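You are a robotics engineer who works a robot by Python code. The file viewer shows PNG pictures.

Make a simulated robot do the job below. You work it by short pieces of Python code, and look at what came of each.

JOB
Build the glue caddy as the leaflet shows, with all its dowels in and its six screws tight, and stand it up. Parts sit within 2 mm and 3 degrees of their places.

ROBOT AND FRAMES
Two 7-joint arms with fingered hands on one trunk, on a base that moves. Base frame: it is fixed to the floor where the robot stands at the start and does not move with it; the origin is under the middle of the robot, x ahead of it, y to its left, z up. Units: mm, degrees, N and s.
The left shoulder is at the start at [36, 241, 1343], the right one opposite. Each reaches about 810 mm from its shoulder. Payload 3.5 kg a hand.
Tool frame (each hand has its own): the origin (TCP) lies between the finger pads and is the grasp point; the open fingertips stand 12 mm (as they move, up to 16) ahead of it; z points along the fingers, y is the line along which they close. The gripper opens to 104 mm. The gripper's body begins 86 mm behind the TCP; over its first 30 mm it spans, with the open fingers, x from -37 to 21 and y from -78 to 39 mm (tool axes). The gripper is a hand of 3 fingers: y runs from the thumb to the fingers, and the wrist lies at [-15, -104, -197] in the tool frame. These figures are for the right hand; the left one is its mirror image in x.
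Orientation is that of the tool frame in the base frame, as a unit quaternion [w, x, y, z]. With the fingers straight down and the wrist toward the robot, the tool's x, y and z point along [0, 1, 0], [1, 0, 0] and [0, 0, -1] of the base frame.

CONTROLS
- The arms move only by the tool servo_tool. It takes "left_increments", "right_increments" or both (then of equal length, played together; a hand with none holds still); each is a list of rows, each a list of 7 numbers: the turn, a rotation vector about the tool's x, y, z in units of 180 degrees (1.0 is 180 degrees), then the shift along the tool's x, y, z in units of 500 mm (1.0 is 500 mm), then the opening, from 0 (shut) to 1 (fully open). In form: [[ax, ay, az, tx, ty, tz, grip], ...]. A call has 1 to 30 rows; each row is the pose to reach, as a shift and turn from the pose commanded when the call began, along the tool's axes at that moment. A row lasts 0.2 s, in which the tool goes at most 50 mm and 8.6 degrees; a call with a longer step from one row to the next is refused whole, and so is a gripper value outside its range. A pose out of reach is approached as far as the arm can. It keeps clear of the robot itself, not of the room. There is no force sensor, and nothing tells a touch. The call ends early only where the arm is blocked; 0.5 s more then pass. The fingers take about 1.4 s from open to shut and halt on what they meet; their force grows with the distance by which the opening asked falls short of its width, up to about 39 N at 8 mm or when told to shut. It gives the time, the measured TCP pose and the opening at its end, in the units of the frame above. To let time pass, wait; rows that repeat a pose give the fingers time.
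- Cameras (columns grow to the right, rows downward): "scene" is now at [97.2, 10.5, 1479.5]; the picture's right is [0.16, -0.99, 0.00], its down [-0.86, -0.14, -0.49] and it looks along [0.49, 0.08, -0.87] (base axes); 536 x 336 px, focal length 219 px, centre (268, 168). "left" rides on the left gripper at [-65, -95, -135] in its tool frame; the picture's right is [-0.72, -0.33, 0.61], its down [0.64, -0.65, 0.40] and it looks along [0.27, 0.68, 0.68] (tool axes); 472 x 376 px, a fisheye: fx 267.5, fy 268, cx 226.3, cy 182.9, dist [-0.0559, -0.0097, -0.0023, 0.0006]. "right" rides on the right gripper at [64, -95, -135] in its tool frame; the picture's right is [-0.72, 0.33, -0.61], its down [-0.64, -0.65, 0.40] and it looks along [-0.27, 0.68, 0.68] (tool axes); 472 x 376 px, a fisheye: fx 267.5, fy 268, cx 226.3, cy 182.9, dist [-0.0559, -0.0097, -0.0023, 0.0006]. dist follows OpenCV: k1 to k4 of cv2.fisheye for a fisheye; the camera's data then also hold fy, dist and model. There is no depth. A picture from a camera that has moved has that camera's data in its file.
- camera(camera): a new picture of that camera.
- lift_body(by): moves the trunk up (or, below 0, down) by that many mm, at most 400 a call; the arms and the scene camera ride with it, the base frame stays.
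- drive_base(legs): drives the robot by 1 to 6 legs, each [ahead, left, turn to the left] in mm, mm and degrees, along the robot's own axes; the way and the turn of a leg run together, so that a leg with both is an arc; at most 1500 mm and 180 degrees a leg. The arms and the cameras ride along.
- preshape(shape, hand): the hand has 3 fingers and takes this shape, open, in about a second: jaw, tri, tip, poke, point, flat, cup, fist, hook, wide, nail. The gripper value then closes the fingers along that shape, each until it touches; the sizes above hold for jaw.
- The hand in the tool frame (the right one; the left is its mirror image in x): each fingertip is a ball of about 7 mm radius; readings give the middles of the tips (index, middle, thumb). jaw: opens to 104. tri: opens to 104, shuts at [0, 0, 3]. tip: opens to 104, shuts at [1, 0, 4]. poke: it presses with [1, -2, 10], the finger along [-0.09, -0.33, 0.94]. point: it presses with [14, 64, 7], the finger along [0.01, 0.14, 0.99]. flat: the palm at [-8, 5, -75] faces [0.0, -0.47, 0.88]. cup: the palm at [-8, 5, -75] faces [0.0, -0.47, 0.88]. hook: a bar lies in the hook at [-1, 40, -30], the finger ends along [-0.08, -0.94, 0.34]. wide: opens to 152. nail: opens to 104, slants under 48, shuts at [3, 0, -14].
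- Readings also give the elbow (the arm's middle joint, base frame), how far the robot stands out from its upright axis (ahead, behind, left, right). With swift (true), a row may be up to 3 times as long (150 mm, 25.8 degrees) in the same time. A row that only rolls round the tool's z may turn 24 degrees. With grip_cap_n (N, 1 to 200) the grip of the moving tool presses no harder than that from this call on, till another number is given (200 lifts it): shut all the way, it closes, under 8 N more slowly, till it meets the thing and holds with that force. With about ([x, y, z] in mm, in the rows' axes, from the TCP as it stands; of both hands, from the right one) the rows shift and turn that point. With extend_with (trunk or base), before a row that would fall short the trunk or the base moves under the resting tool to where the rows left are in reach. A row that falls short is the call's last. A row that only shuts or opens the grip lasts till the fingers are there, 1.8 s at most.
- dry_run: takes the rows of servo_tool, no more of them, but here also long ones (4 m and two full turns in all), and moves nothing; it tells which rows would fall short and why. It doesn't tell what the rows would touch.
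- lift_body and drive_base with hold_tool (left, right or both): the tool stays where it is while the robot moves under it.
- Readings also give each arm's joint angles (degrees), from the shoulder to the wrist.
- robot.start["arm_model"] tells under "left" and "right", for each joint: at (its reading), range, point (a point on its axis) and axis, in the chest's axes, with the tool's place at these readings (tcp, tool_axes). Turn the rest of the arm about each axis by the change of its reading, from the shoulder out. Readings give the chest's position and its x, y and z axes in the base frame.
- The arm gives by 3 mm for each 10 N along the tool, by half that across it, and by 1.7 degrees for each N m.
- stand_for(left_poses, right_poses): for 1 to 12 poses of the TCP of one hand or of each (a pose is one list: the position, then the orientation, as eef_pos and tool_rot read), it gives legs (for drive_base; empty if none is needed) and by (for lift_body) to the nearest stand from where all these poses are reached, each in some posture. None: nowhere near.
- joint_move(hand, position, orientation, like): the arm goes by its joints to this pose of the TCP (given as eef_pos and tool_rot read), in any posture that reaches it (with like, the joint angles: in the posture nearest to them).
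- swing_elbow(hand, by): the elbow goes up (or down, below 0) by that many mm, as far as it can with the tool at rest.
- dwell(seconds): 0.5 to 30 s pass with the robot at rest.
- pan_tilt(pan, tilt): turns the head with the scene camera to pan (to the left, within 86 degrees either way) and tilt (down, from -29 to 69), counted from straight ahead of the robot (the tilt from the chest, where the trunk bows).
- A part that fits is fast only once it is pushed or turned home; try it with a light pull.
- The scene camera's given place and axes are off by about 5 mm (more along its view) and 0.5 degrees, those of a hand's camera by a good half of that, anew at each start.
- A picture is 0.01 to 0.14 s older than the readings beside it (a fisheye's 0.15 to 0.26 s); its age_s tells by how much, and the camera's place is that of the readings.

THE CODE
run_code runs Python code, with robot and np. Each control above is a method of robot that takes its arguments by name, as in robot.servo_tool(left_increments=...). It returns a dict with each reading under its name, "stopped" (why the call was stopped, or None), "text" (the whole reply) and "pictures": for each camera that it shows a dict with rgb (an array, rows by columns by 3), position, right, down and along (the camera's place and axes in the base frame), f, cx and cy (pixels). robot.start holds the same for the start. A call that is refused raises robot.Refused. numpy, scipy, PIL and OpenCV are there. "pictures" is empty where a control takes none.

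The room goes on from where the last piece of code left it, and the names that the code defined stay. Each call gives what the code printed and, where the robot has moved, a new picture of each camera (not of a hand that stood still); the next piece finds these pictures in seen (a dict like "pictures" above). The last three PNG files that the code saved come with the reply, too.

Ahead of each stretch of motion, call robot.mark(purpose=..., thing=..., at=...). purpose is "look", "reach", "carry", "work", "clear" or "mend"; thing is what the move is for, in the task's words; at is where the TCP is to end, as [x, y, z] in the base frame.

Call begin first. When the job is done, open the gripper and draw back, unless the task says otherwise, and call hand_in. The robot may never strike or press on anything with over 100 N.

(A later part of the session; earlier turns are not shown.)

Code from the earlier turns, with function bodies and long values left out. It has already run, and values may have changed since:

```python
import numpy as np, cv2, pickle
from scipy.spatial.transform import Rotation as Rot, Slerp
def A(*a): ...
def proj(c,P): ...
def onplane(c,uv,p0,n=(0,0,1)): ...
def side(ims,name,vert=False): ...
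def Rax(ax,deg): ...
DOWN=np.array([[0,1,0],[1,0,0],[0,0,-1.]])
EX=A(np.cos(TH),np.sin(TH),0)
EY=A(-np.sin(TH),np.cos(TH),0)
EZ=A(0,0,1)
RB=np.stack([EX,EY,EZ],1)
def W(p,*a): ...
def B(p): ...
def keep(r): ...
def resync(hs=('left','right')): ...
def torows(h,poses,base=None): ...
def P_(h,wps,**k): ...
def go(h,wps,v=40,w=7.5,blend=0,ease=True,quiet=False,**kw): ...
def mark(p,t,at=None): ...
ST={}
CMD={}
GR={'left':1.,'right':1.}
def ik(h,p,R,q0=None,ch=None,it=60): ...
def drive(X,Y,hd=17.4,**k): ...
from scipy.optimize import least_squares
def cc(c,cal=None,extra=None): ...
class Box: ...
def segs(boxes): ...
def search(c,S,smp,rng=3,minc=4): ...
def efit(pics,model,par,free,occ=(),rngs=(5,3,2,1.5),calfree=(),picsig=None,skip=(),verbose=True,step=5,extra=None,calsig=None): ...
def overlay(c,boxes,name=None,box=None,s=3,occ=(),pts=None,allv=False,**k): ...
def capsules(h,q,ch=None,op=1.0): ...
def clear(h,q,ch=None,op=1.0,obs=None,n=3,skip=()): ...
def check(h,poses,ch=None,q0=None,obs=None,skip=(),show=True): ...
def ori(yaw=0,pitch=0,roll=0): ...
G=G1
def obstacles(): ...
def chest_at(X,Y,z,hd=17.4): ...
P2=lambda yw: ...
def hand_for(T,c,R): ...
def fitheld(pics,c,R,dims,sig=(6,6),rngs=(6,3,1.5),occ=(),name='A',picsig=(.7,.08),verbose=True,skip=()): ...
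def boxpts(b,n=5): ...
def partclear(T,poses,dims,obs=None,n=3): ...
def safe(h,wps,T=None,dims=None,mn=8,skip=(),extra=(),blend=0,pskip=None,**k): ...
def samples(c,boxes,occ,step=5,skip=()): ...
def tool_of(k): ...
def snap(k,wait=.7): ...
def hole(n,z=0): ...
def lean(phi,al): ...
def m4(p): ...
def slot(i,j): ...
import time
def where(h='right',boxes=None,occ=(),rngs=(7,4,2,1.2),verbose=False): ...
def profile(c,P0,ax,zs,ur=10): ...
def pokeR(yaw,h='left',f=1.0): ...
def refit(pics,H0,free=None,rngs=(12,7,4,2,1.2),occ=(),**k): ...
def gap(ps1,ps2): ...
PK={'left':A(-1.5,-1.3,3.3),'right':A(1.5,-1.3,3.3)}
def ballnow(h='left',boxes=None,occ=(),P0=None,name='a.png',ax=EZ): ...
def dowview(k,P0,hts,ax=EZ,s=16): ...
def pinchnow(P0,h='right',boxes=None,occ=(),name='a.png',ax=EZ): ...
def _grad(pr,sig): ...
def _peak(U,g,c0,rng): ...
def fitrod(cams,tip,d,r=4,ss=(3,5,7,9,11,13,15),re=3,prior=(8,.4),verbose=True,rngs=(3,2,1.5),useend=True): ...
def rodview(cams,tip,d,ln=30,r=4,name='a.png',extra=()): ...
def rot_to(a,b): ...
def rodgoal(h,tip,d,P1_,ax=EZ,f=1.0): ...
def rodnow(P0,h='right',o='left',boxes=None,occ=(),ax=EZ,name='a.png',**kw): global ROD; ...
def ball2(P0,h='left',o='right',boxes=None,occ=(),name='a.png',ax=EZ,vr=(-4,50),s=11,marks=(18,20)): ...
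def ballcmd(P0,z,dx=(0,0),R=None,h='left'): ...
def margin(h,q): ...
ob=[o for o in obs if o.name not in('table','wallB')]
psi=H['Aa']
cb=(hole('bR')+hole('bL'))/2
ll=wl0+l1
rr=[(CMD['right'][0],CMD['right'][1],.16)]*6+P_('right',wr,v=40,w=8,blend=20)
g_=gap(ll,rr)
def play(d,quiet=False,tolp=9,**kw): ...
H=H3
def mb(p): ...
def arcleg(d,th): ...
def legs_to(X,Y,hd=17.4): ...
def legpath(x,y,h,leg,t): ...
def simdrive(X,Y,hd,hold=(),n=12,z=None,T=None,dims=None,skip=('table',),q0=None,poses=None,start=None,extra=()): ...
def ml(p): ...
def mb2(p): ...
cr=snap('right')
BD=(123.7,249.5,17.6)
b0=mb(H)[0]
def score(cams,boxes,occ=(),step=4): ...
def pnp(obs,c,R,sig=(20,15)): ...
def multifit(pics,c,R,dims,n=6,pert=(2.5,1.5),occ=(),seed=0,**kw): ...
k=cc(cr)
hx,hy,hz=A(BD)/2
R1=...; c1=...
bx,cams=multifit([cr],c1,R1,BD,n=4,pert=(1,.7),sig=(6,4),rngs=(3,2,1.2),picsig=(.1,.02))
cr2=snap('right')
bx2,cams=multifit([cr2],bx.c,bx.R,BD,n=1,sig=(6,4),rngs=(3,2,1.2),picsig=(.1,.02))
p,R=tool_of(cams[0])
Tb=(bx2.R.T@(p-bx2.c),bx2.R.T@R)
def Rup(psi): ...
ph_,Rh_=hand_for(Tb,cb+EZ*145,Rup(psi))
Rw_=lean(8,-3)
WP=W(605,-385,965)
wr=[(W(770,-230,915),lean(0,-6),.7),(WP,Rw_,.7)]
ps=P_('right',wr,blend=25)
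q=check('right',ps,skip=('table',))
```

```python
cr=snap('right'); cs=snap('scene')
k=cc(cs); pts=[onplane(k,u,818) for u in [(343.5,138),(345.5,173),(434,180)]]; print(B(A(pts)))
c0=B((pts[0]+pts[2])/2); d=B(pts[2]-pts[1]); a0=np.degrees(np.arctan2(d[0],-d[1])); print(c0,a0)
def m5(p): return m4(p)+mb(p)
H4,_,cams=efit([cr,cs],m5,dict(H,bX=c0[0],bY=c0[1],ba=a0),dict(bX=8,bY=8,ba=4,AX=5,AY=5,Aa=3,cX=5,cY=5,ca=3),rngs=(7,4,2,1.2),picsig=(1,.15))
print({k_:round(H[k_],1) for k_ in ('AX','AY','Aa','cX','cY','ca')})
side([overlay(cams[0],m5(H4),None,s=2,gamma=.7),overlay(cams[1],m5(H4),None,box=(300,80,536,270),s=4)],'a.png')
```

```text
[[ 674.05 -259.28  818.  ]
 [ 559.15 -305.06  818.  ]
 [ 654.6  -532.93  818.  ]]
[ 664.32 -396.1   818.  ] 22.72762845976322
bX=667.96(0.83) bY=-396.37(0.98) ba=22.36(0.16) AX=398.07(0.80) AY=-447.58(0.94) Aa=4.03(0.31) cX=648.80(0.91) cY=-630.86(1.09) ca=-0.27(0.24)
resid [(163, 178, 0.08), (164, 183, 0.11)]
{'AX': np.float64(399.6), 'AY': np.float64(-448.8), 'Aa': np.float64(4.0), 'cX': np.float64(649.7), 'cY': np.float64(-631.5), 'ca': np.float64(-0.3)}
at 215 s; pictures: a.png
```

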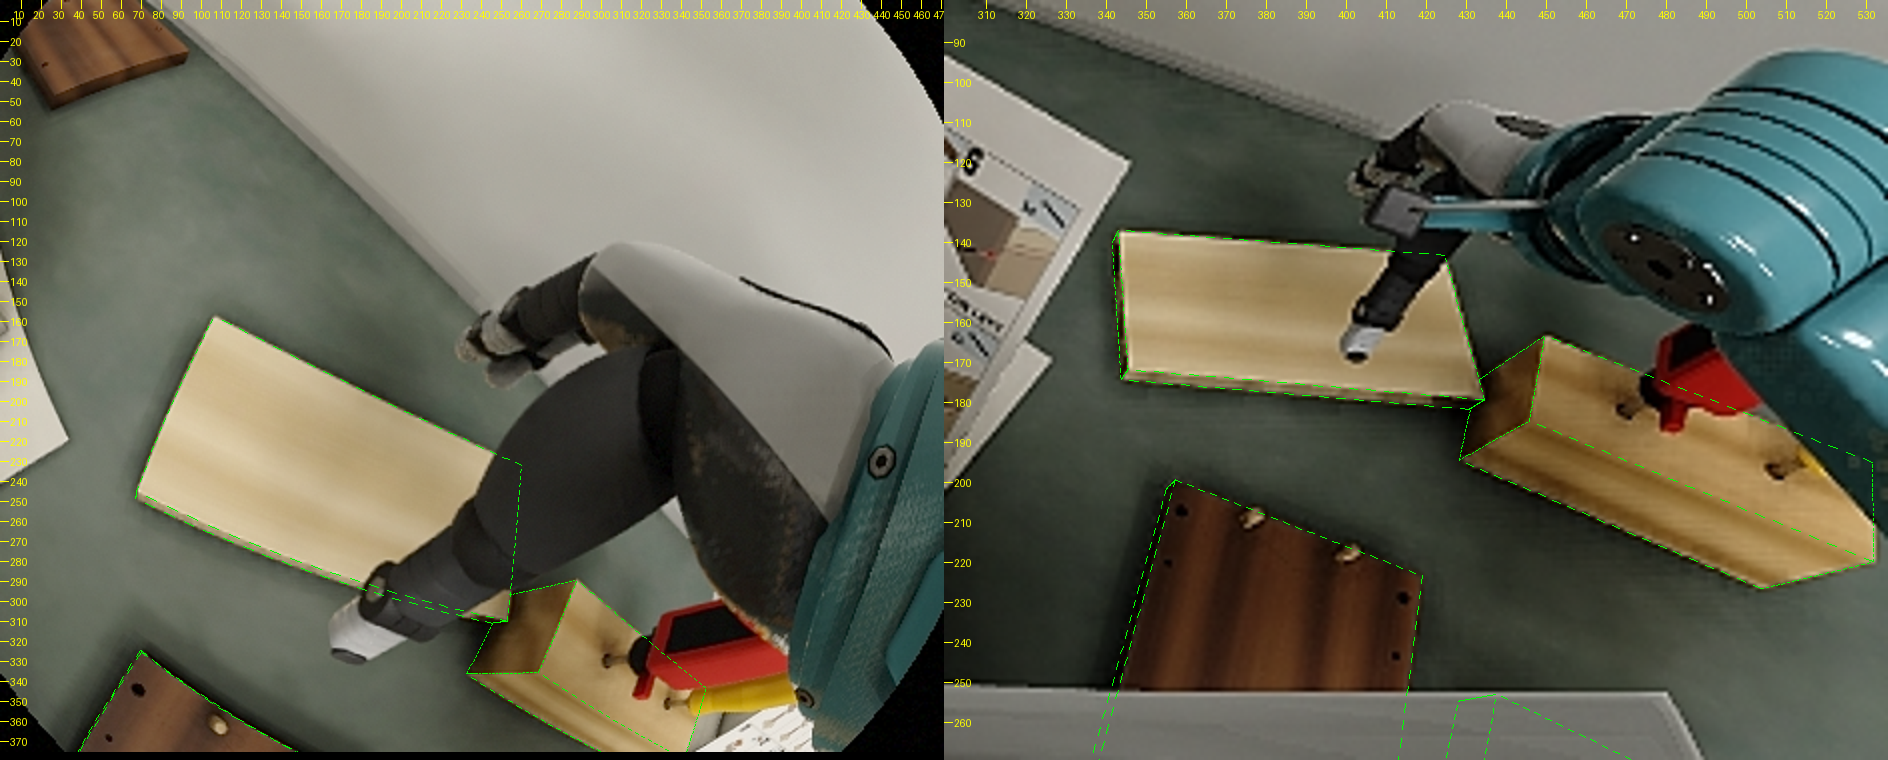

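```python
H.update(bX=H4['bX']+.8,bY=H4['bY']-.6,ba=H4['ba'])
Rg0=ori(H['ba']); pg0=W(H['bX'],H['bY'],806)
Rho=ori(-6,-20); Cb=W(585,-405,905)
Rbo=Rho@DOWN.T      # board axes x width, y length, z up
Rl=Rbo@Rax((0,0,1),-6)@RB.T@P2(0); pl=Cb+Rbo@A(-12,56,0)
Tl=(Rbo.T@(pl-Cb),Rbo.T@Rl)
def RupL(psi): return Rax(EZ,psi)@np.stack([-EY,EZ,-EX],1)
for Rr in (RupL(psi),Rax(EZ,psi)@np.stack([-EY,EZ,EX*1],1)): print(np.linalg.det(Rr))
Ru=Rax(EZ,psi)@np.stack([-EY,EZ,-EX],1); print(B(hand_for(Tl,cb+EZ*145,Ru)[1].T))
Ru2=Rax(EZ,psi)@np.stack([EY,EZ,EX],1); print(np.linalg.det(Ru2),B(hand_for(Tl,cb+EZ*145,Ru2)[1].T))
```

```text
1.0
-1.0
[[ 0.01 -0.1   0.99]
 [-1.   -0.07 -0.  ]
 [ 0.07 -0.99 -0.1 ]]
1.0 [[-0.01  0.1   0.99]
 [ 1.    0.07 -0.  ]
 [-0.07  0.99 -0.1 ]]
at 215 s; pictures: none, as the robot has not moved
```

```python
def RupL(psi): return Rax(EZ,psi)@np.stack([-EY,-EZ,EX],1)
print(np.linalg.det(RupL(0)))
def hocfg(Cb,yb,pit,yl,offy,dep=50):
    Rho=ori(yb,pit); Rbo=Rho@DOWN.T
    Rl=Rbo@Rax((0,0,1),yl)@RB.T@P2(0); pl=Cb+Rbo@A(-62+dep,offy,0)
    return Rho,Rbo,pl,Rl,(Rbo.T@(pl-Cb),Rbo.T@Rl)
def gapq(ql,qr,ch,opl=.3,opr=1.15):
    w=[]
    for n1,a1,b1,ra in capsules('left',ql,ch,opl):
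        for n2,a2,b2,rb in capsules('right',qr,ch,opr):
            t=np.linspace(0,1,10)[:,None]; d=np.linalg.norm((a1+t*(b1-a1))[:,None]-(a2+t*(b2-a2))[None],axis=2).min()-ra-rb
            w.append((round(d),n1,n2))
    return sorted(w)[:3]
pan=[m4(H)[0],Box('dow',cb+EZ*9,Rax(EZ,psi)@RB,(8,68,18))]
ql0=A(ST['r']['left_joint angles']); qr0=A(ST['r']['right_joint angles'])
for st in [(20,-410,0),(0,-410,8),(20,-450,8)]:
    ch=chest_at(st[0],st[1],1248,17.4+st[2]); q,ep,ea=ik('right',pg0,Rg0,qr0,ch); print(st,'grasp',round(ep,1),q.round(),clear('right',q,ch,1.2,ob,n=1))
    for yb,yl in [(-6,8),(-12,12),(0,8)]:
        Rho,Rbo,pl,Rl,Tl=hocfg(W(590,-385,915),yb,-18,yl,-58)
        qr,e1,_=ik('right',W(590,-385,913),Rho,q,ch); ql,e2,_=ik('left',pl,Rl,A(20,20,-20,110,0,10,20),ch)
        pu,Ru=hand_for(Tl,cb+EZ*128,RupL(psi)); qu,e3,_=ik('left',pu,Ru,A(20,30,-30,110,-60,0,20),ch)
        print('  ',yb,yl,round(e1,1),qr.round(),round(e2,1),ql.round(),clear('left',ql,ch,.4,obstacles()+pan,n=2),gapq(ql,qr,ch))
        print('      up',round(e3,1),qu.round(),clear('left',qu,ch,.2,obstacles()+pan,n=2),B(Ru[:,2]))
```

```text
1.0000000000000002
(20, -410, 0) grasp 11.2 [ 69. -18. -75.   4.  61. -28.   4.] [(61, 'wrist', 'red')]
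   -6 8 23.5 [ 83. -22. -90.   3.  80. -67.  32.] 0.0 [ 11. -22. -22.  62.  24.  45. -47.] [(1, 'wrist', 'side'), (19, 'wrist', 'table')] [(13, 'fing', 'thumb'), (32, 'fing', 'palm'), (39, 'thumb', 'thumb')]
      up 0.1 [ 23.  28. -44. 109.  34. -17.  84.] [(35, 'palm', 'leaf'), (35, 'wrist', 'leaf')] [ 0.07 -0.99 -0.14]
   -12 12 24.7 [ 83. -22. -90.   3.  79. -68.  39.] 0.1 [  9. -22. -20.  65.  17.  41. -43.] [(2, 'wrist', 'side'), (20, 'fore', 'side')] [(17, 'fing', 'thumb'), (35, 'fing', 'palm'), (42, 'thumb', 'thumb')]
      up 0.1 [ 23.  27. -42. 111.  34. -23.  81.] [(39, 'palm', 'leaf'), (42, 'wrist', 'leaf')] [ 0.07 -0.98 -0.21]
   0 8 22.2 [ 83. -22. -90.   3.  81. -66.  26.] 0.0 [ 17. -22. -28.  54.  38.  55. -56.] [(-1, 'wrist', 'side'), (16, 'cam', 'block')] [(13, 'fing', 'thumb'), (30, 'fing', 'palm'), (38, 'thumb', 'thumb')]
      up 0.1 [ 23.  28. -44. 109.  34. -17.  84.] [(35, 'palm', 'leaf'), (35, 'wrist', 'leaf')] [ 0.07 -0.99 -0.14]
(0, -410, 8) grasp 0.1 [ 62.  -3. -48.  26.  30. -39.  12.] [(57, 'wrist', 'red')]
   -6 8 0.0 [ 62.  -0. -45.  58.  22. -90.  50.] 0.1 [ 25. -22. -38.  43.  42.  52. -49.] [(0, 'wrist', 'side'), (18, 'wrist', 'table')] [(19, 'fing', 'palm'), (22, 'fing', 'thumb'), (34, 'palm', 'thumb')]
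      up 0.1 [ 37.  22. -56.  97.  47. -13.  76.] [(34, 'wrist', 'leaf'), (35, 'palm', 'leaf')] [ 0.07 -0.99 -0.14]
   -12 12 0.0 [ 62.  -1. -44.  58.  20. -92.  56.] 0.1 [ 21. -22. -32.  49.  31.  47. -46.] [(1, 'wrist', 'side'), (19, 'wrist', 'table')] [(21, 'fing', 'palm'), (25, 'fing', 'thumb'), (38, 'palm', 'thumb')]
      up 0.0 [ 35.  20. -52.  99.  45. -21.  73.] [(39, 'palm', 'leaf'), (41, 'wrist', 'leaf')] [ 0.07 -0.98 -0.21]
   0 8 0.0 [ 63.   1. -46.  59.  24. -89.  45.] 0.1 [ 42. -22. -80.  29.  94.  74. -55.] [(-1, 'wrist', 'side'), (16, 'cam', 'block')] [(19, 'fing', 'palm'), (22, 'fing', 'thumb'), (34, 'palm', 'thumb')]
      up 0.1 [ 37.  22. -56.  97.  47. -13.  76.] [(34, 'wrist', 'leaf'), (35, 'palm', 'leaf')] [ 0.07 -0.99 -0.14]
(20, -450, 8) grasp 0.0 [ 61.  -6. -50.  29.  25. -41.  20.] [(58, 'wrist', 'red')]
   -6 8 0.0 [ 62.  -5. -46.  57.  19. -91.  54.] 0.1 [ 12. -22. -23.  60.  18.  41. -40.] [(3, 'wrist', 'side'), (20, 'fore', 'side')] [(19, 'fing', 'palm'), (22, 'fing', 'thumb'), (34, 'palm', 'thumb')]
      up 0.0 [ 36.  31. -57. 103.  49. -10.  78.] [(34, 'wrist', 'leaf'), (35, 'palm', 'leaf')] [ 0.07 -0.99 -0.14]
   -12 12 0.0 [ 62.  -6. -45.  56.  17. -93.  59.] 0.0 [ 10. -22. -21.  64.  10.  38. -34.] [(4, 'wrist', 'side'), (20, 'fore', 'side')] [(21, 'fing', 'palm'), (25, 'fing', 'thumb'), (38, 'palm', 'thumb')]
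      up 0.1 [ 34.  30. -53. 105.  48. -18.  75.] [(39, 'palm', 'leaf'), (41, 'wrist', 'leaf')] [ 0.07 -0.98 -0.21]
   0 8 0.0 [ 62.  -5. -46.  57.  21. -90.  48.] 0.0 [ 17. -22. -30.  53.  35.  50. -52.] [(0, 'wrist', 'side'), (16, 'cam', 'block')] [(19, 'fing', 'palm'), (22, 'fing', 'thumb'), (34, 'palm', 'thumb')]
      up 0.0 [ 36.  31. -57. 103.  49. -10.  78.] [(34, 'wrist', 'leaf'), (35, 'palm', 'leaf')] [ 0.07 -0.99 -0.14]
at 215 s; pictures: none, as the robot has not moved
```

```python
foot=Box('foot',W(497,-27,802),Rax(EZ,G['lyaw'])@RB,(180,424,4))
OB=[o for o in obstacles() if o.name!='table']+pan+[foot]
GOFF=28
def tiltcfg(px,py,yb,tau,dep=48,mis=6,yl=0):
    Rb0=Rax(EZ,yb)@RB; c0=W(px,py,809.3)-Rb0[:,1]*GOFF
    Rb1=Rb0@Rax((1,0,0),tau); pp_=W(px,py,800.3+(125+GOFF)*np.sin(np.radians(tau))+9*np.cos(np.radians(tau))); c1=pp_-Rb1[:,1]*GOFF
    Rr0=ori(yb); Rr1=Rb1@Rb0.T@Rr0
    Rl=Rb1@Rax((0,0,1),yl)@Rax((1,0,0),mis)@np.array([[1,0,0],[0,0,-1],[0,1,0.]]); pl=c1+Rb1@A(0,125-dep,0)
    return dict(c0=c0,Rb0=Rb0,c1=c1,Rb1=Rb1,p0=W(px,py,806),Rr0=Rr0,p1=pp_-Rb1[:,2]*3,Rr1=Rr1,pl=pl,Rl=Rl)
pg0=W(H['bX'],H['bY'],806)+Rax(EZ,H['ba'])@EY*GOFF
def evalcfg(x,verbose=False):
    px,py,yb,tau,X,Y,hd=x; c=tiltcfg(px,py,yb,tau); ch=chest_at(X,Y,1248,17.4+hd); out=[]
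    q=A(55,5,-40,60,20,-60,20)
    for nm,p_,R_ in (('g',pg0,Rg0),('d',c['p0'],c['Rr0']),('t',c['p1'],c['Rr1'])):
        q,ep,ea=ik('right',p_,R_,q,ch,it=25); out+=[(clear('right',q,ch,1.2,OB,n=1)[0],nm),((int(margin('right',q)*3-ep*5),'marg'),nm)]
    ql=A(25,10,-20,100,0,0,20)
    for nm,p_ in (('w',c['pl']-c['Rl'][:,2]*70),('p',c['pl'])):
        ql,ep,ea=ik('left',p_,c['Rl'],ql,ch,it=25); out+=[(clear('left',ql,ch,.5,OB,n=1)[0],nm),((int(margin('left',ql)*3-ep*5),'marg'),nm)]
    Pp=boxpts(Box('x',c['c0'],c['Rb0'],BD),9); out.append((min((int(o.dist(Pp).min())+12,o.name) for o in OB),'board'))
    if verbose: print(out,q.round(),ql.round(),gapq(ql,q,ch))
    return min(o[0][0] for o in out)
rs=np.random.RandomState(0); x=A(630,-375,68,23,50,-420,8); best=evalcfg(x,True); t0=time.time()
while time.time()-t0<40:
    y=x+rs.randn(7)*A(6,6,3,.7,15,15,3); y[3]=np.clip(y[3],21,30); y[4]=min(y[4],110)
    v=evalcfg(y)
    if v>=best: best=v; x=y
print(x.round(1),best); evalcfg(x,True)
```

```text
[((83, 'thumb', 'side'), 'g'), ((69, 'marg'), 'g'), ((26, 'wrist', 'red'), 'd'), ((87, 'marg'), 'd'), ((-4, 'wrist', 'red'), 't'), ((-27, 'marg'), 't'), ((14, 'palm', 'leaf'), 'w'), ((95, 'marg'), 'w'), ((-22, 'wrist', 'leaf'), 'p'), ((73, 'marg'), 'p'), ((27, 'side'), 'board')] [ 74.  -5. -39.   5.  81. -68. -59.] [ 12.   1. -28.  80.  -8.  14.  12.] [(30, 'fing', 'palm'), (38, 'fing', 'fing'), (52, 'fing', 'thumb')]
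[ 625.  -337.2   85.9   24.3   98.2 -481.2   17.5] 26
[((83, 'thumb', 'side'), 'g'), ((87, 'marg'), 'g'), ((35, 'fore', 'red'), 'd'), ((99, 'marg'), 'd'), ((26, 'fore', 'red'), 't'), ((43, 'marg'), 't'), ((47, 'palm', 'leaf'), 'w'), ((62, 'marg'), 'w'), ((31, 'wrist', 'leaf'), 'p'), ((47, 'marg'), 'p'), ((28, 'foot'), 'board')] [ 70.  -3. -48.  17.  87. -74. -57.] [ -1.  -7. -21.  90. -15.  11.   6.] [(36, 'fing', 'palm'), (45, 'fing', 'fing'), (55, 'fing', 'thumb')]
at 215 s; pictures: none, as the robot has not moved
```

```python
def evalcfg2(x,verbose=False):
    px,py,yb,tau,X,Y,hd,dx,dy,yd=x; c=tiltcfg(px,py,yb,tau); d=tiltcfg(dx,dy,yd,14); ch=chest_at(X,Y,1248,17.4+hd); out=[]
    q=A(55,5,-40,60,20,-60,20)
    for nm,p_,R_ in (('g',pg0,Rg0),('d',d['p0'],d['Rr0']),('d1',d['p1'],d['Rr1']),('t',c['p1'],c['Rr1'])):
        q,ep,ea=ik('right',p_,R_,q,ch,it=25); out+=[(clear('right',q,ch,1.2,OB,n=1)[0],nm),((int(margin('right',q)*3-ep*5),'marg'),nm)]
    ql=A(25,10,-20,100,0,0,20)
    for nm,p_ in (('w',c['pl']-c['Rl'][:,2]*70),('p',c['pl'])):
        ql,ep,ea=ik('left',p_,c['Rl'],ql,ch,it=25); out+=[(clear('left',ql,ch,.5,OB,n=1)[0],nm),((int(margin('left',ql)*3-ep*5),'marg'),nm)]
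    for nm,cc_,RR in (('b0',d['c0'],d['Rb0']),('b1',c['c1'],c['Rb1'])):
        Pp=boxpts(Box('x',cc_,RR,BD),9); out.append((min((int(o.dist(Pp).min())+25,o.name) for o in OB),nm))
    if verbose: print(out,q.round(),ql.round(),gapq(ql,q,ch))
    return min(o[0][0] for o in out)-.02*max(0,X)-.05*(dx-px)
rs=np.random.RandomState(1); x=A(520,-385,76,27,20,-430,8,625,-365,60); best=evalcfg2(x,True); t0=time.time()
while time.time()-t0<50:
    y=x+rs.randn(10)*A(8,6,3,.7,12,12,2.5,5,5,3)*(rs.rand(10)<.5); y[3]=np.clip(y[3],22,32)
    v=evalcfg2(y)
    if v>=best: best=v; x=y
print(x.round(1),best); evalcfg2(x,True)
```

```text
[((83, 'thumb', 'side'), 'g'), ((50, 'marg'), 'g'), ((44, 'wrist', 'red'), 'd'), ((63, 'marg'), 'd'), ((15, 'wrist', 'red'), 'd1'), ((17, 'marg'), 'd1'), ((2, 'wrist', 'red'), 't'), ((84, 'marg'), 't'), ((93, 'thumb', 'side'), 'w'), ((65, 'marg'), 'w'), ((52, 'cam', 'side'), 'p'), ((49, 'marg'), 'p'), ((35, 'side'), 'b0'), ((58, 'dow'), 'b1')] [ 53.   5. -33.  52.  71. -83. -39.] [ -9.  -6. -23. 101. -17.   5.   6.] [(36, 'fing', 'palm'), (45, 'fing', 'fing'), (56, 'fing', 'thumb')]
[ 502.7 -346.    91.8   30.6   -8.3 -555.    29.1  628.6 -345.1   33.7] 47.70585480204691
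[((83, 'thumb', 'side'), 'g'), ((76, 'marg'), 'g'), ((60, 'thumb', 'side'), 'd'), ((77, 'marg'), 'd'), ((56, 'wrist', 'red'), 'd1'), ((92, 'marg'), 'd1'), ((55, 'fing', 'leafback'), 't'), ((57, 'marg'), 't'), ((109, 'fing', 'leaf'), 'w'), ((72, 'marg'), 'w'), ((69, 'thumb', 'side'), 'p'), ((54, 'marg'), 'p'), ((54, 'foot'), 'b0'), ((64, 'dow'), 'b1')] [ 67.   2. -31.  21.  75. -81. -52.] [  5.  -5. -29.  94. -14.  -5.  10.] [(36, 'fing', 'palm'), (45, 'fing', 'fing'), (56, 'fing', 'thumb')]
at 215 s; pictures: none, as the robot has not moved
```

```python
for x in [A(505,-350,86,28,10,-470,15,625,-350,60),A(500,-350,88,28,10,-490,20,625,-348,62),A(495,-352,86,28,0,-460,15,622,-348,62)]:
    print(x); evalcfg2(x,True)
    ch=chest_at(x[4],x[5],1248,17.4+x[6])
    q,ep,ea=ik('left',cb+EZ*235,ori(psi),A(30,10,-30,100,0,-60,20),ch); print('  place',round(ep,1),q.round(),clear('left',q,ch,.2,OB,n=1))
    Rq=pokeR(20,'right'); q,ep,ea=ik('right',hole('bR',262)-Rq@PK['right'],Rq,A(30,10,-30,100,0,-60,20),ch); print('  press',round(ep,1),q.round(),clear('right',q,ch,.2,OB,n=1))
    simdrive(x[4],x[5],17.4+x[6],hold=('right',))
```

```text
[ 505. -350.   86.   28.   10. -470.   15.  625. -350.   60.]
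[((83, 'thumb', 'side'), 'g'), ((60, 'marg'), 'g'), ((58, 'wrist', 'red'), 'd'), ((65, 'marg'), 'd'), ((30, 'wrist', 'red'), 'd1'), ((20, 'marg'), 'd1'), ((46, 'wrist', 'red'), 't'), ((69, 'marg'), 't'), ((101, 'thumb', 'side'), 'w'), ((56, 'marg'), 'w'), ((58, 'cam', 'side'), 'p'), ((42, 'marg'), 'p'), ((37, 'side'), 'b0'), ((58, 'dow'), 'b1')] [ 58.   1. -32.  41.  70. -84. -45.] [-10.  -9. -21. 102. -19.   3.   5.] [(36, 'fing', 'palm'), (45, 'fing', 'fing'), (56, 'fing', 'thumb')]
  place 0.0 [  50.  -22.  -41.   93.   -7. -108.   33.] [(141, 'fing', 'red')]
  press 0.0 [  33.   10.  -21.  138.    5. -104.   26.] [(92, 'upper', 'block')]
left (53, 'fing', 'leaf', 0.75) part (999,) ik 0 margin 999 end [ 330. -248.  931.]
right (80, 'cam', 'leaf', 0.0) part (999,) ik 0.0 margin 6 end [ 605. -385.  965.]
[ 500. -350.   88.   28.   10. -490.   20.  625. -348.   62.]
[((83, 'thumb', 'side'), 'g'), ((75, 'marg'), 'g'), ((58, 'wrist', 'red'), 'd'), ((82, 'marg'), 'd'), ((33, 'wrist', 'red'), 'd1'), ((72, 'marg'), 'd1'), ((47, 'thumb', 'dow'), 't'), ((88, 'marg'), 't'), ((99, 'thumb', 'side'), 'w'), ((59, 'marg'), 'w'), ((58, 'cam', 'side'), 'p'), ((43, 'marg'), 'p'), ((37, 'side'), 'b0'), ((56, 'dow'), 'b1')] [ 56.   7. -36.  48.  75. -82. -41.] [ -8.  -8. -24. 100. -18.   2.   6.] [(36, 'fing', 'palm'), (45, 'fing', 'fing'), (56, 'fing', 'thumb')]
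  place 0.0 [  52.  -22.  -43.   90.   -2. -106.   33.] [(141, 'fing', 'red')]
  press 0.0 [  32.   10.  -20.  141.    2. -107.   26.] [(86, 'elbow', 'block')]
left (69, 'fing', 'leaf', 0.33) part (999,) ik 0 margin 999 end [ 309. -241.  931.]
right (80, 'cam', 'leaf', 0.0) part (999,) ik 0.0 margin 6 end [ 605. -385.  965.]
[ 495. -352.   86.   28.    0. -460.   15.  622. -348.   62.]
[((82, 'thumb', 'side'), 'g'), ((60, 'marg'), 'g'), ((59, 'wrist', 'red'), 'd'), ((63, 'marg'), 'd'), ((32, 'wrist', 'red'), 'd1'), ((-2, 'marg'), 'd1'), ((46, 'thumb', 'dow'), 't'), ((80, 'marg'), 't'), ((100, 'thumb', 'side'), 'w'), ((50, 'marg'), 'w'), ((58, 'cam', 'side'), 'p'), ((36, 'marg'), 'p'), ((34, 'side'), 'b0'), ((52, 'dow'), 'b1')] [ 57.   4. -36.  44.  74. -83. -44.] [-10. -11. -22. 101. -20.   3.   4.] [(36, 'fing', 'palm'), (45, 'fing', 'fing'), (56, 'fing', 'thumb')]
  place 0.0 [  53.  -22.  -42.   89.   -4. -107.   36.] [(141, 'fing', 'red')]
  press 0.2 [  33.   12.  -19.  137.    8. -103.   25.] [(96, 'upper', 'block')]
left (61, 'fing', 'leaf', 0.58) part (999,) ik 0 margin 999 end [ 320. -238.  931.]
right (80, 'cam', 'leaf', 0.0) part (999,) ik 0.0 margin 6 end [ 605. -385.  965.]
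at 215 s; pictures: none, as the robot has not moved
```

```python
mark('mend','bottom board',pg0)
r=drive(10,-490,37.4,hold_tool='right')
keep(robot.preshape(shape='jaw',hand='left')); GR['left']=1.0; GR['right']=.7; resync()
cr=snap('right'); cs=snap('scene'); cl_=snap('left')
H4,_,cams=efit([cr,cs,cl_],m5,H,dict(bX=4,bY=4,ba=2,AX=4,AY=4,Aa=2,cX=4,cY=4,kX=4,kY=4),rngs=(6,3,2,1.2),picsig=(1,.15))
side([overlay(cams[0],m5(H4),None,s=2,gamma=.7),overlay(cams[2],m5(H4),None,s=2,gamma=.7)],'a.png')
```

```text
left bench [ 306.2  -238.48  932.  ] off [0. 0. 0.] ang [0. 0. 0.] open 0.2 q [5.2, 47.2, -39.9, 143.9, -0.4, -61.0, 48.7] elbow [ -75.  -39. 1026.]
right bench [ 603.28 -382.3   965.3 ] off [0. 0. 0.] ang [0. 0. 0.] open 101.9 q [53.4, 12.5, -42.7, 88.1, 12.9, -91.1, 52.3] elbow [ 384. -655. 1066.]
t 219.8 robot bench [  12.48 -489.53] head 37.6 chest z 1249.6 stopped None
bX=668.17(0.78) bY=-396.76(0.84) ba=22.37(0.15) AX=398.21(0.73) AY=-448.14(0.70) Aa=4.06(0.17) cX=648.75(0.86) cY=-630.96(0.93) kX=387.11(0.82) kY=-620.51(0.85)
resid [(165, 179, 0.11), (166, 196, 0.1), (167, 250, 0.17)]
at 221 s; pictures: scene, right, left, a.png
```

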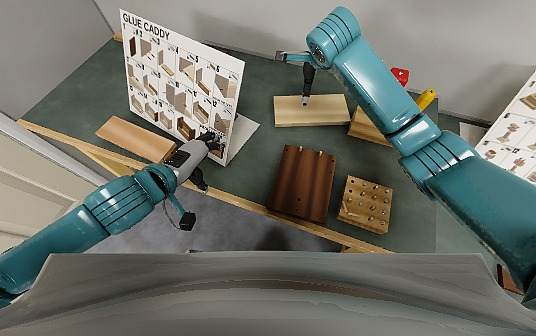

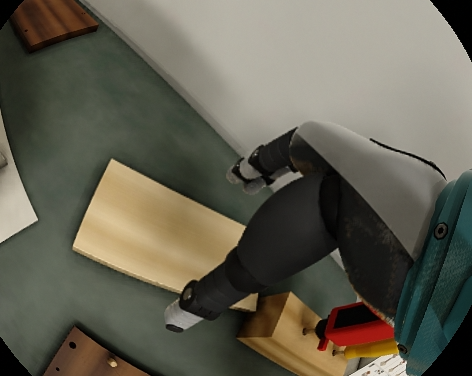

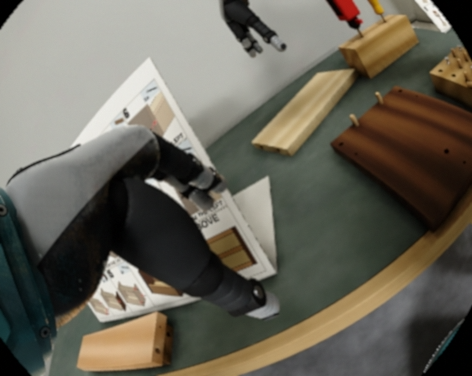

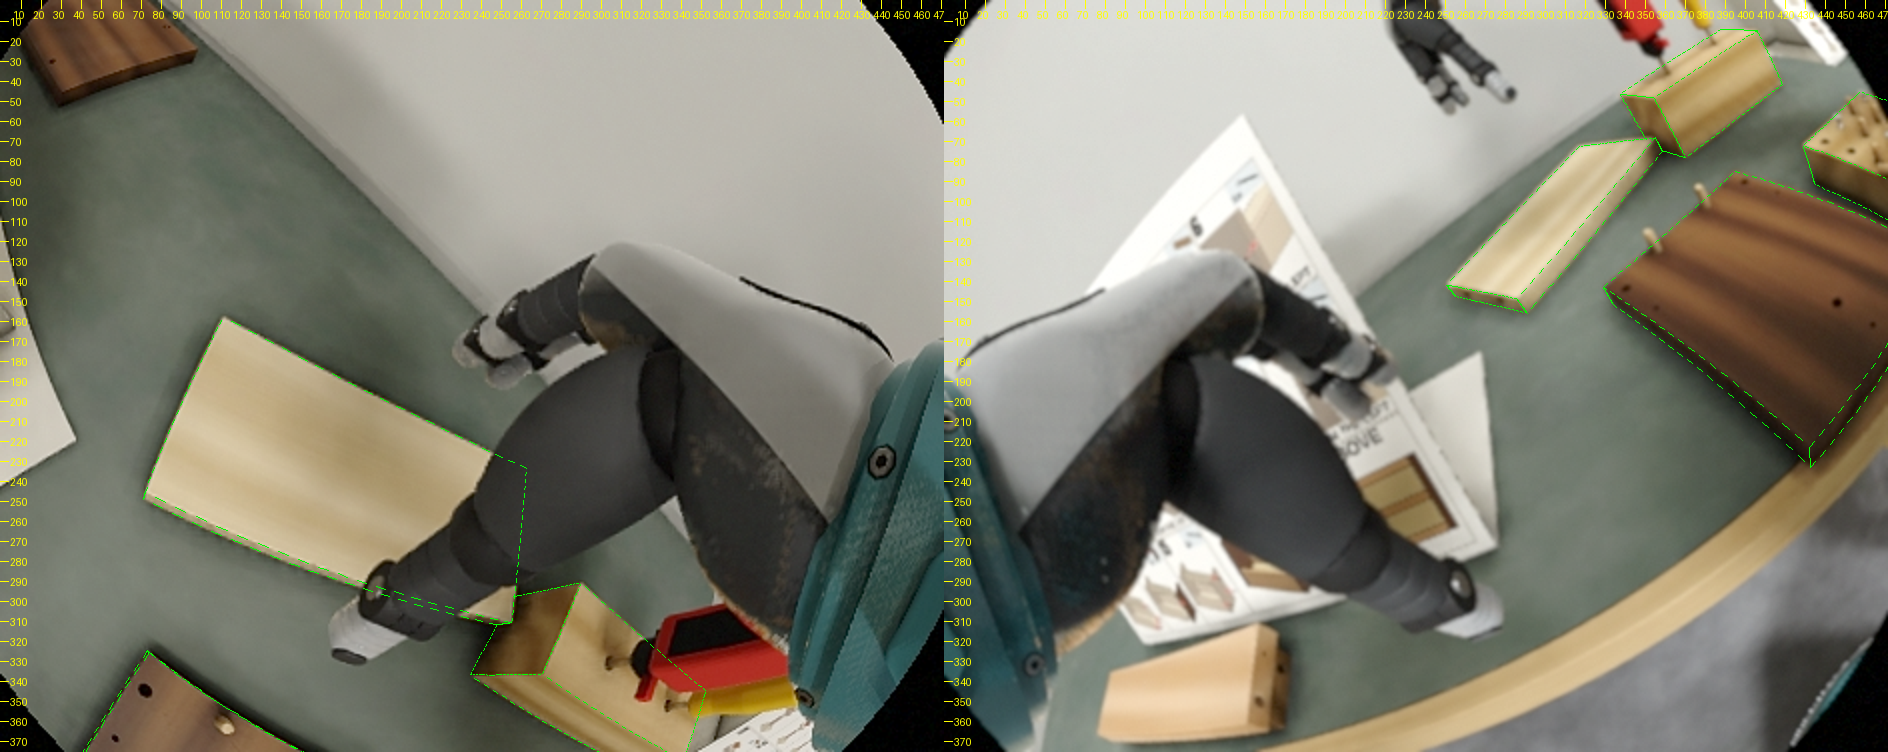

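```python
H.update(bX=H4['bX'],bY=H4['bY'],ba=H4['ba'])
Rg0=ori(H['ba']); pg0=W(H['bX'],H['bY'],805)+Rax(EZ,H['ba'])@EY*GOFF
c=tiltcfg(500,-350,88,28); dcf=tiltcfg(625,-348,62,14)
wr=[(pg0+W(-10,-2,70),Rg0,.95),(pg0+EZ*25,Rg0,.95),(pg0,Rg0,.95)]
plw=c['pl']-c['Rl'][:,2]*105
wl=[(W(325,-300,960),ori(-4,25),.7),(plw,c['Rl'],.6)]
safe('right',wr,blend=12,skip=('table',),extra=pan); safe('left',wl,blend=20,extra=pan)
rr=P_('right',wr,v=22,blend=12); ll=P_('left',wl,v=25,w=6.5,blend=20); g_=gap(ll,rr); print(g_,len(ll),len(rr)); assert g_[0]>25
play({'right':rr,'left':ll})
k,p,R=where('right',m5(H),verbose=True); b0=mb(H)[0]
print('tips in board',(p+A(ST['r']['right_fingertips'])@R.T-b0.c)@b0.R)
```

```text
arm [(74, 'cam', 'leaf'), (89, 'wrist', 'red'), (93, 'thumb', 'side')] ik 0.1
arm [(76, 'fing', 'leaf'), (115, 'thumb', 'side'), (126, 'thumb', 'table')] ik 9.9
Traceback (most recent call last):
  File "code135", line 7, in <module>
    safe('right',wr,blend=12,skip=('table',),extra=pan); safe('left',wl,blend=20,extra=pan)
                                                         ~~~~^^^^^^^^^^^^^^^^^^^^^^^^^^^^^^
  File "code48", line 14, in safe
    assert 'every row is in reach' in t,t
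           ^^^^^^^^^^^^^^^^^^^^^^^^^^^^
AssertionError: left hand would fall short: row 1 (row 1: joint 4 at its end (1 is at the shoulder); short by 59.0 mm and 7.0 degrees; another posture of the arm reaches the last pose; with extend_with the robot looks for a place from which the rows are in reach)
left fingertips at the last pose, as now bent (base frame): [[491.0, -215.0, 1005.0], [486.0, -199.0, 1005.0], [426.0, -227.0, 911.0]]
at 221 s; pictures: scene
```

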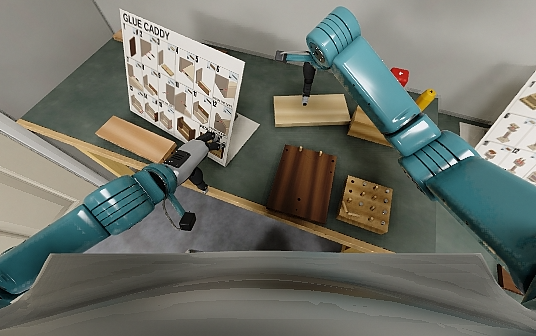

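```python
wl=[(W(335,-295,925),ori(-2,20),.7),(plw,c['Rl'],.6)]
safe('left',wl,blend=20,extra=pan)
rr=P_('right',wr,v=22,blend=12); ll=P_('left',wl,v=25,w=6.5,blend=20); g_=gap(ll,rr); print(g_,len(ll),len(rr)); assert g_[0]>25
play({'right':rr,'left':ll})
k,p,R=where('right',m5(H),verbose=True); b0=mb(H)[0]
print('tips in board',(p+A(ST['r']['right_fingertips'])@R.T-b0.c)@b0.R)
```

```text
arm [(74, 'fing', 'leaf'), (115, 'thumb', 'side'), (119, 'thumb', 'table')] ik 0.1
(131, 4, 'fing', 'cam') 11 10
right bench [ 658.97 -369.47  804.6 ] off [ 1.45  1.41 -0.4 ] ang [-0.16 -0.01  0.07] open 145.1 q [53.9, 4.7, -46.3, 45.4, 16.0, -50.3, 33.4] elbow [ 370. -617. 1060.]
left bench [ 370.06 -345.37  961.2 ] off [ 0.29  0.09 -0.6 ] ang [ 0.08  0.33 -0.19] open 63.2 q [-6.4, 20.5, -48.1, 124.7, -71.1, -30.4, 71.7] elbow [ -87. -178.  960.]
t 223.5 robot bench [  12.58 -489.56] head 37.6 chest z 1248.5 stopped None
u=0.00(1.00)
resid [(168, 150, 0.13)]
tips in board [[ 80.9   35.31   6.87]
 [ 80.33  18.51   5.36]
 [-79.29  30.39   7.47]]
at 224 s; pictures: scene, right, left
```

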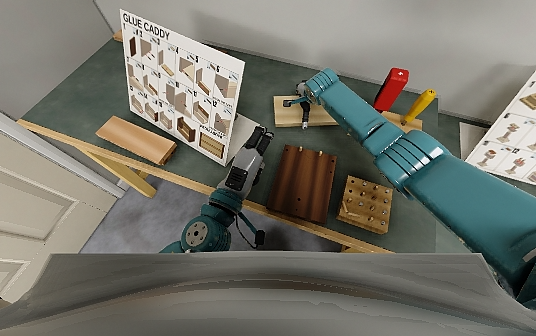

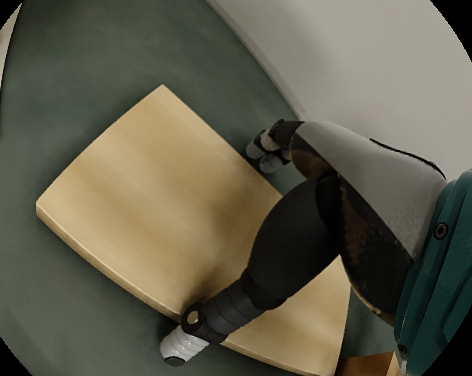

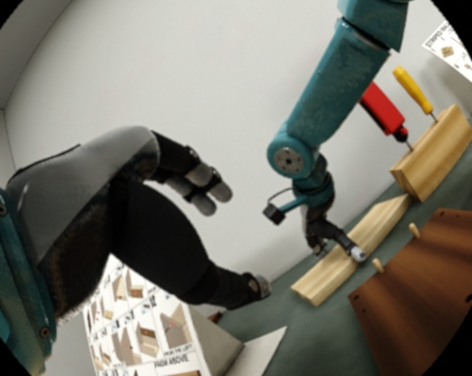

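```python
p0=CMD['right'][0]
play({'right':[(p0,Rg0,g) for g in (.88,.82,.76,.7,.7)]},grip_cap_n=19,quiet=True)
k,p,R=where('right',m5(H)); print(ST['r']['right_opening'],'tips in board',(p+A(ST['r']['right_fingertips'])@R.T-b0.c)@b0.R)
pd=dcf['p0'].copy(); pd[2]=p0[2]+.5
wr=[(p0+W(-6,12,.5),Rax(EZ,4)@Rg0,.7),(pd,dcf['Rr0'],.7)]
safe('right',wr,skip=('table',),extra=pan)
go('right',wr,v=14,w=6.5)
cr=snap('right'); cl_=snap('left'); cs=snap('scene'); cB=B(dcf['c0'])
H4,_,cams=efit([cr,cs,cl_],m5,dict(H,bX=cB[0],bY=cB[1],ba=62),dict(bX=6,bY=6,ba=4),rngs=(9,5,2,1.2),picsig=(1,.15))
b0=mb(H4)[0]; p,R=tool_of(cams[0]); print(ST['r']['right_opening'],'tips in board',(p+A(ST['r']['right_fingertips'])@R.T-b0.c)@b0.R)
side([overlay(cams[0],m5(H4),None,s=2,gamma=.7),overlay(cams[2],m5(H4),None,s=2,gamma=.7)],'a.png')
```

```text
123.0 tips in board [[ 67.64  35.96   0.02]
 [ 66.11  19.26  -1.71]
 [-67.74  28.53   1.09]]
arm [(59, 'wrist', 'red'), (74, 'fore', 'red'), (83, 'palm', 'red')] ik 0.1
right bench [ 628.91 -346.    806.6 ] off [3.91 2.   1.1 ] ang [ 0.55 -0.48 -0.76] open 119.8 q [55.8, 6.7, -46.5, 41.6, 52.9, -45.5, -24.6] elbow [ 381. -622. 1069.]
t 228.1 robot bench [  12.58 -489.56] head 37.6 chest z 1248.5 stopped None
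bX=652.93(0.37) bY=-362.49(0.44) ba=60.42(0.15)
resid [(170, 79, 0.15), (172, 172, 0.19), (171, 210, 0.18)]
119.8 tips in board [[ 70.12  36.39  -0.52]
 [ 70.46  19.99  -1.58]
 [-64.4   28.63  -0.56]]
at 228 s; pictures: scene, right, a.png
```

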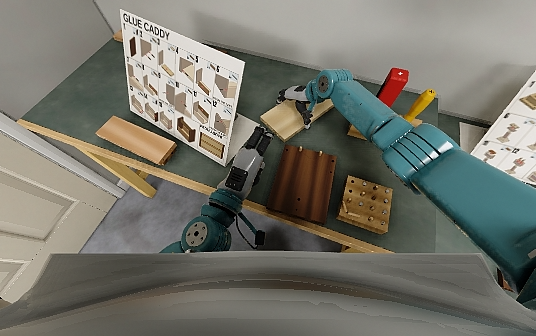

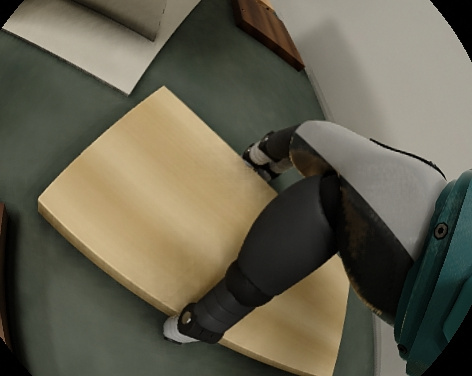

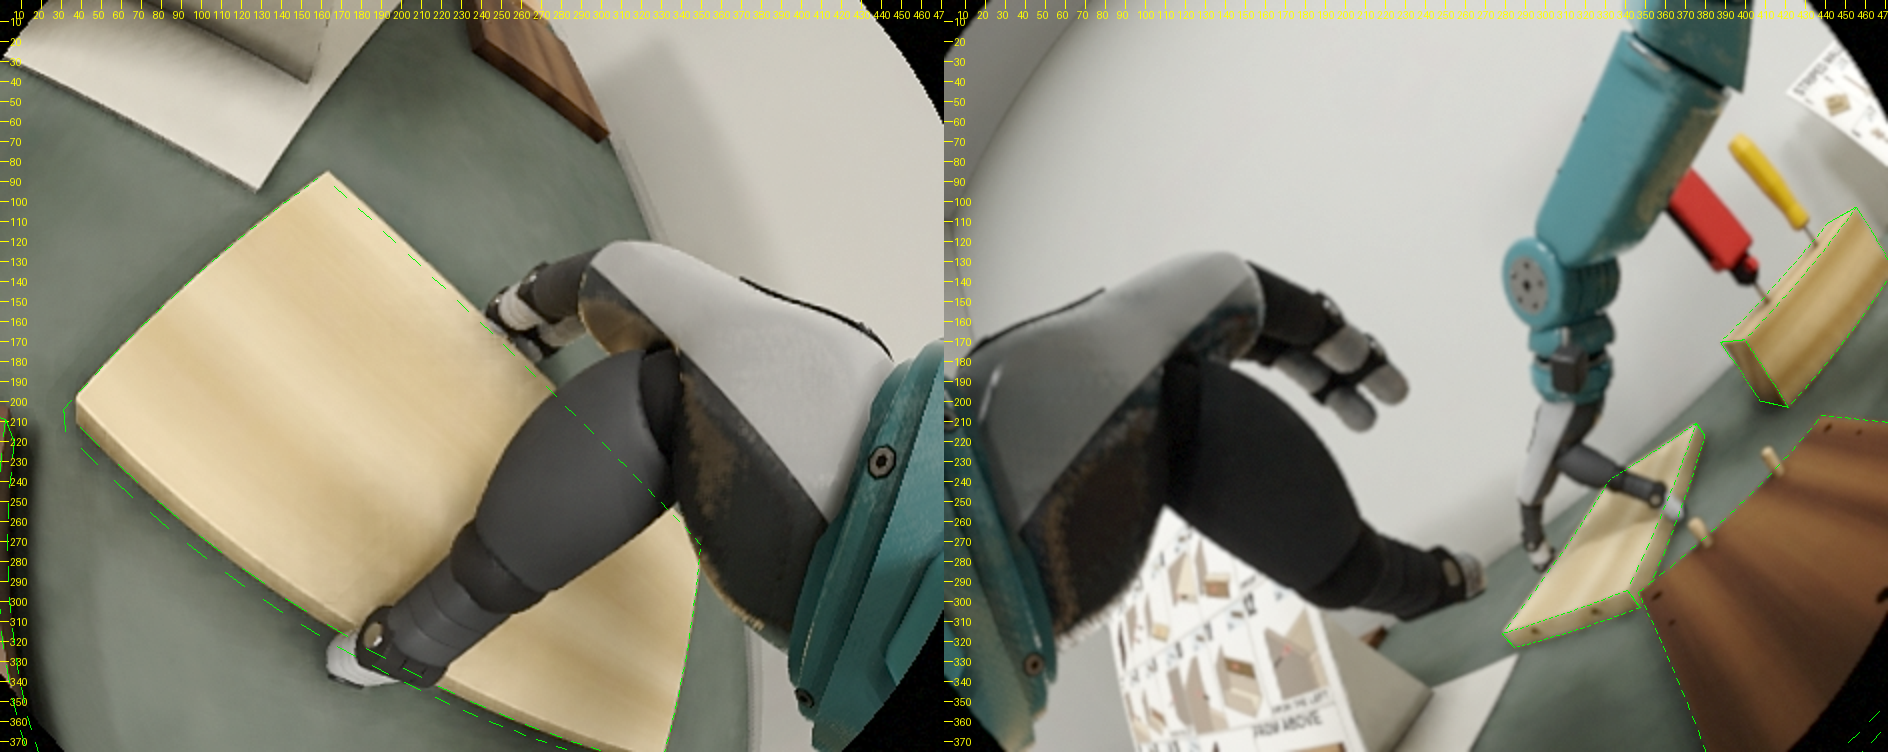

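```python
seq=[(625,-348,62,2),(625,-348,63,6),(623,-348,65,11),(612,-348,68,15.5),(592,-349,72,19.5),(568,-349,76.5,22.5),(544,-350,81,25),(522,-350,85,26.8),(507,-350,87.3,27.7),(500,-350,88,28)]
cf=[tiltcfg(*s) for s in seq]; rr=[(f['p1']+EZ*.5,f['Rr1'],.7) for f in cf]
check('right',rr,obs=OB)
print([min((int(o.dist(boxpts(Box('x',f['c1'],f['Rb1'],BD),9)).min()),o.name) for o in OB) for f in cf])
ll=[(CMD['left'][0],CMD['left'][1],.6)]*7+[(c['pl']-c['Rl'][:,2]*d,c['Rl'],g) for d,g in [(95,.6),(72,.6),(45,.6),(20,.6),(5,.56),(0,.5)]]
check('left',ll,obs=OB); print(gap(ll,rr))
for h_,rows in (('right',rr),('left',ll)):
    t=robot.dry_run(**{h_+'_increments':torows(h_,rows)})['text']; assert 'every row is in reach' in t,t
mark('mend','bottom board',c['p1'])
play({'right':rr,'left':ll})
cl_=snap('left'); cr=snap('right'); print(ST['r']['t'])
bx=Box('b',c['c1'],c['Rb1'],BD)
side([overlay(cc(cr),[bx],None,s=2,gamma=.7),overlay(cc(cl_),[bx],None,s=2,gamma=.7)],'a.png')
```

```text
right ik err 0.1 0.0 q end [ 56.   8. -39.  49.  78. -81. -40.] elbow [ 384. -633. 1071.] [(31, 'wrist', 'red'), (35, 'fore', 'red'), (51, 'palm', 'red'), (51, 'thumb', 'dow')]
[(12, 'side'), (14, 'side'), (31, 'side'), (48, 'dow'), (45, 'dow'), (43, 'dow'), (43, 'dow'), (37, 'dow'), (36, 'dow'), (31, 'dow')]
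left ik err 0.1 0.0 q end [  5.  10. -46. 100. -86. -24.  92.] elbow [ -17. -206.  946.] [(58, 'cam', 'side'), (60, 'thumb', 'side'), (67, 'wrist', 'side'), (80, 'palm', 'side')]
(34, 12, 'fing', 'palm')
right bench [ 500.06 -349.53  878.7 ] off [1.47 0.42 0.77] ang [-0.06  0.03  0.01] open 120.4 q [56.2, 9.2, -40.7, 49.6, 80.0, -80.4, -39.6] elbow [ 388. -638. 1075.]
left bench [ 454.42 -348.02  904.8 ] off [-2.34  0.47  1.72] ang [-0.14  0.19  0.16] open 56.1 q [5.0, 10.9, -46.6, 100.6, -84.7, -25.4, 90.7] elbow [ -19. -201.  948.]
t 231.1 robot bench [  12.58 -489.56] head 37.6 chest z 1248.1 stopped None
231.1
at 231 s; pictures: scene, right, left, a.png
```

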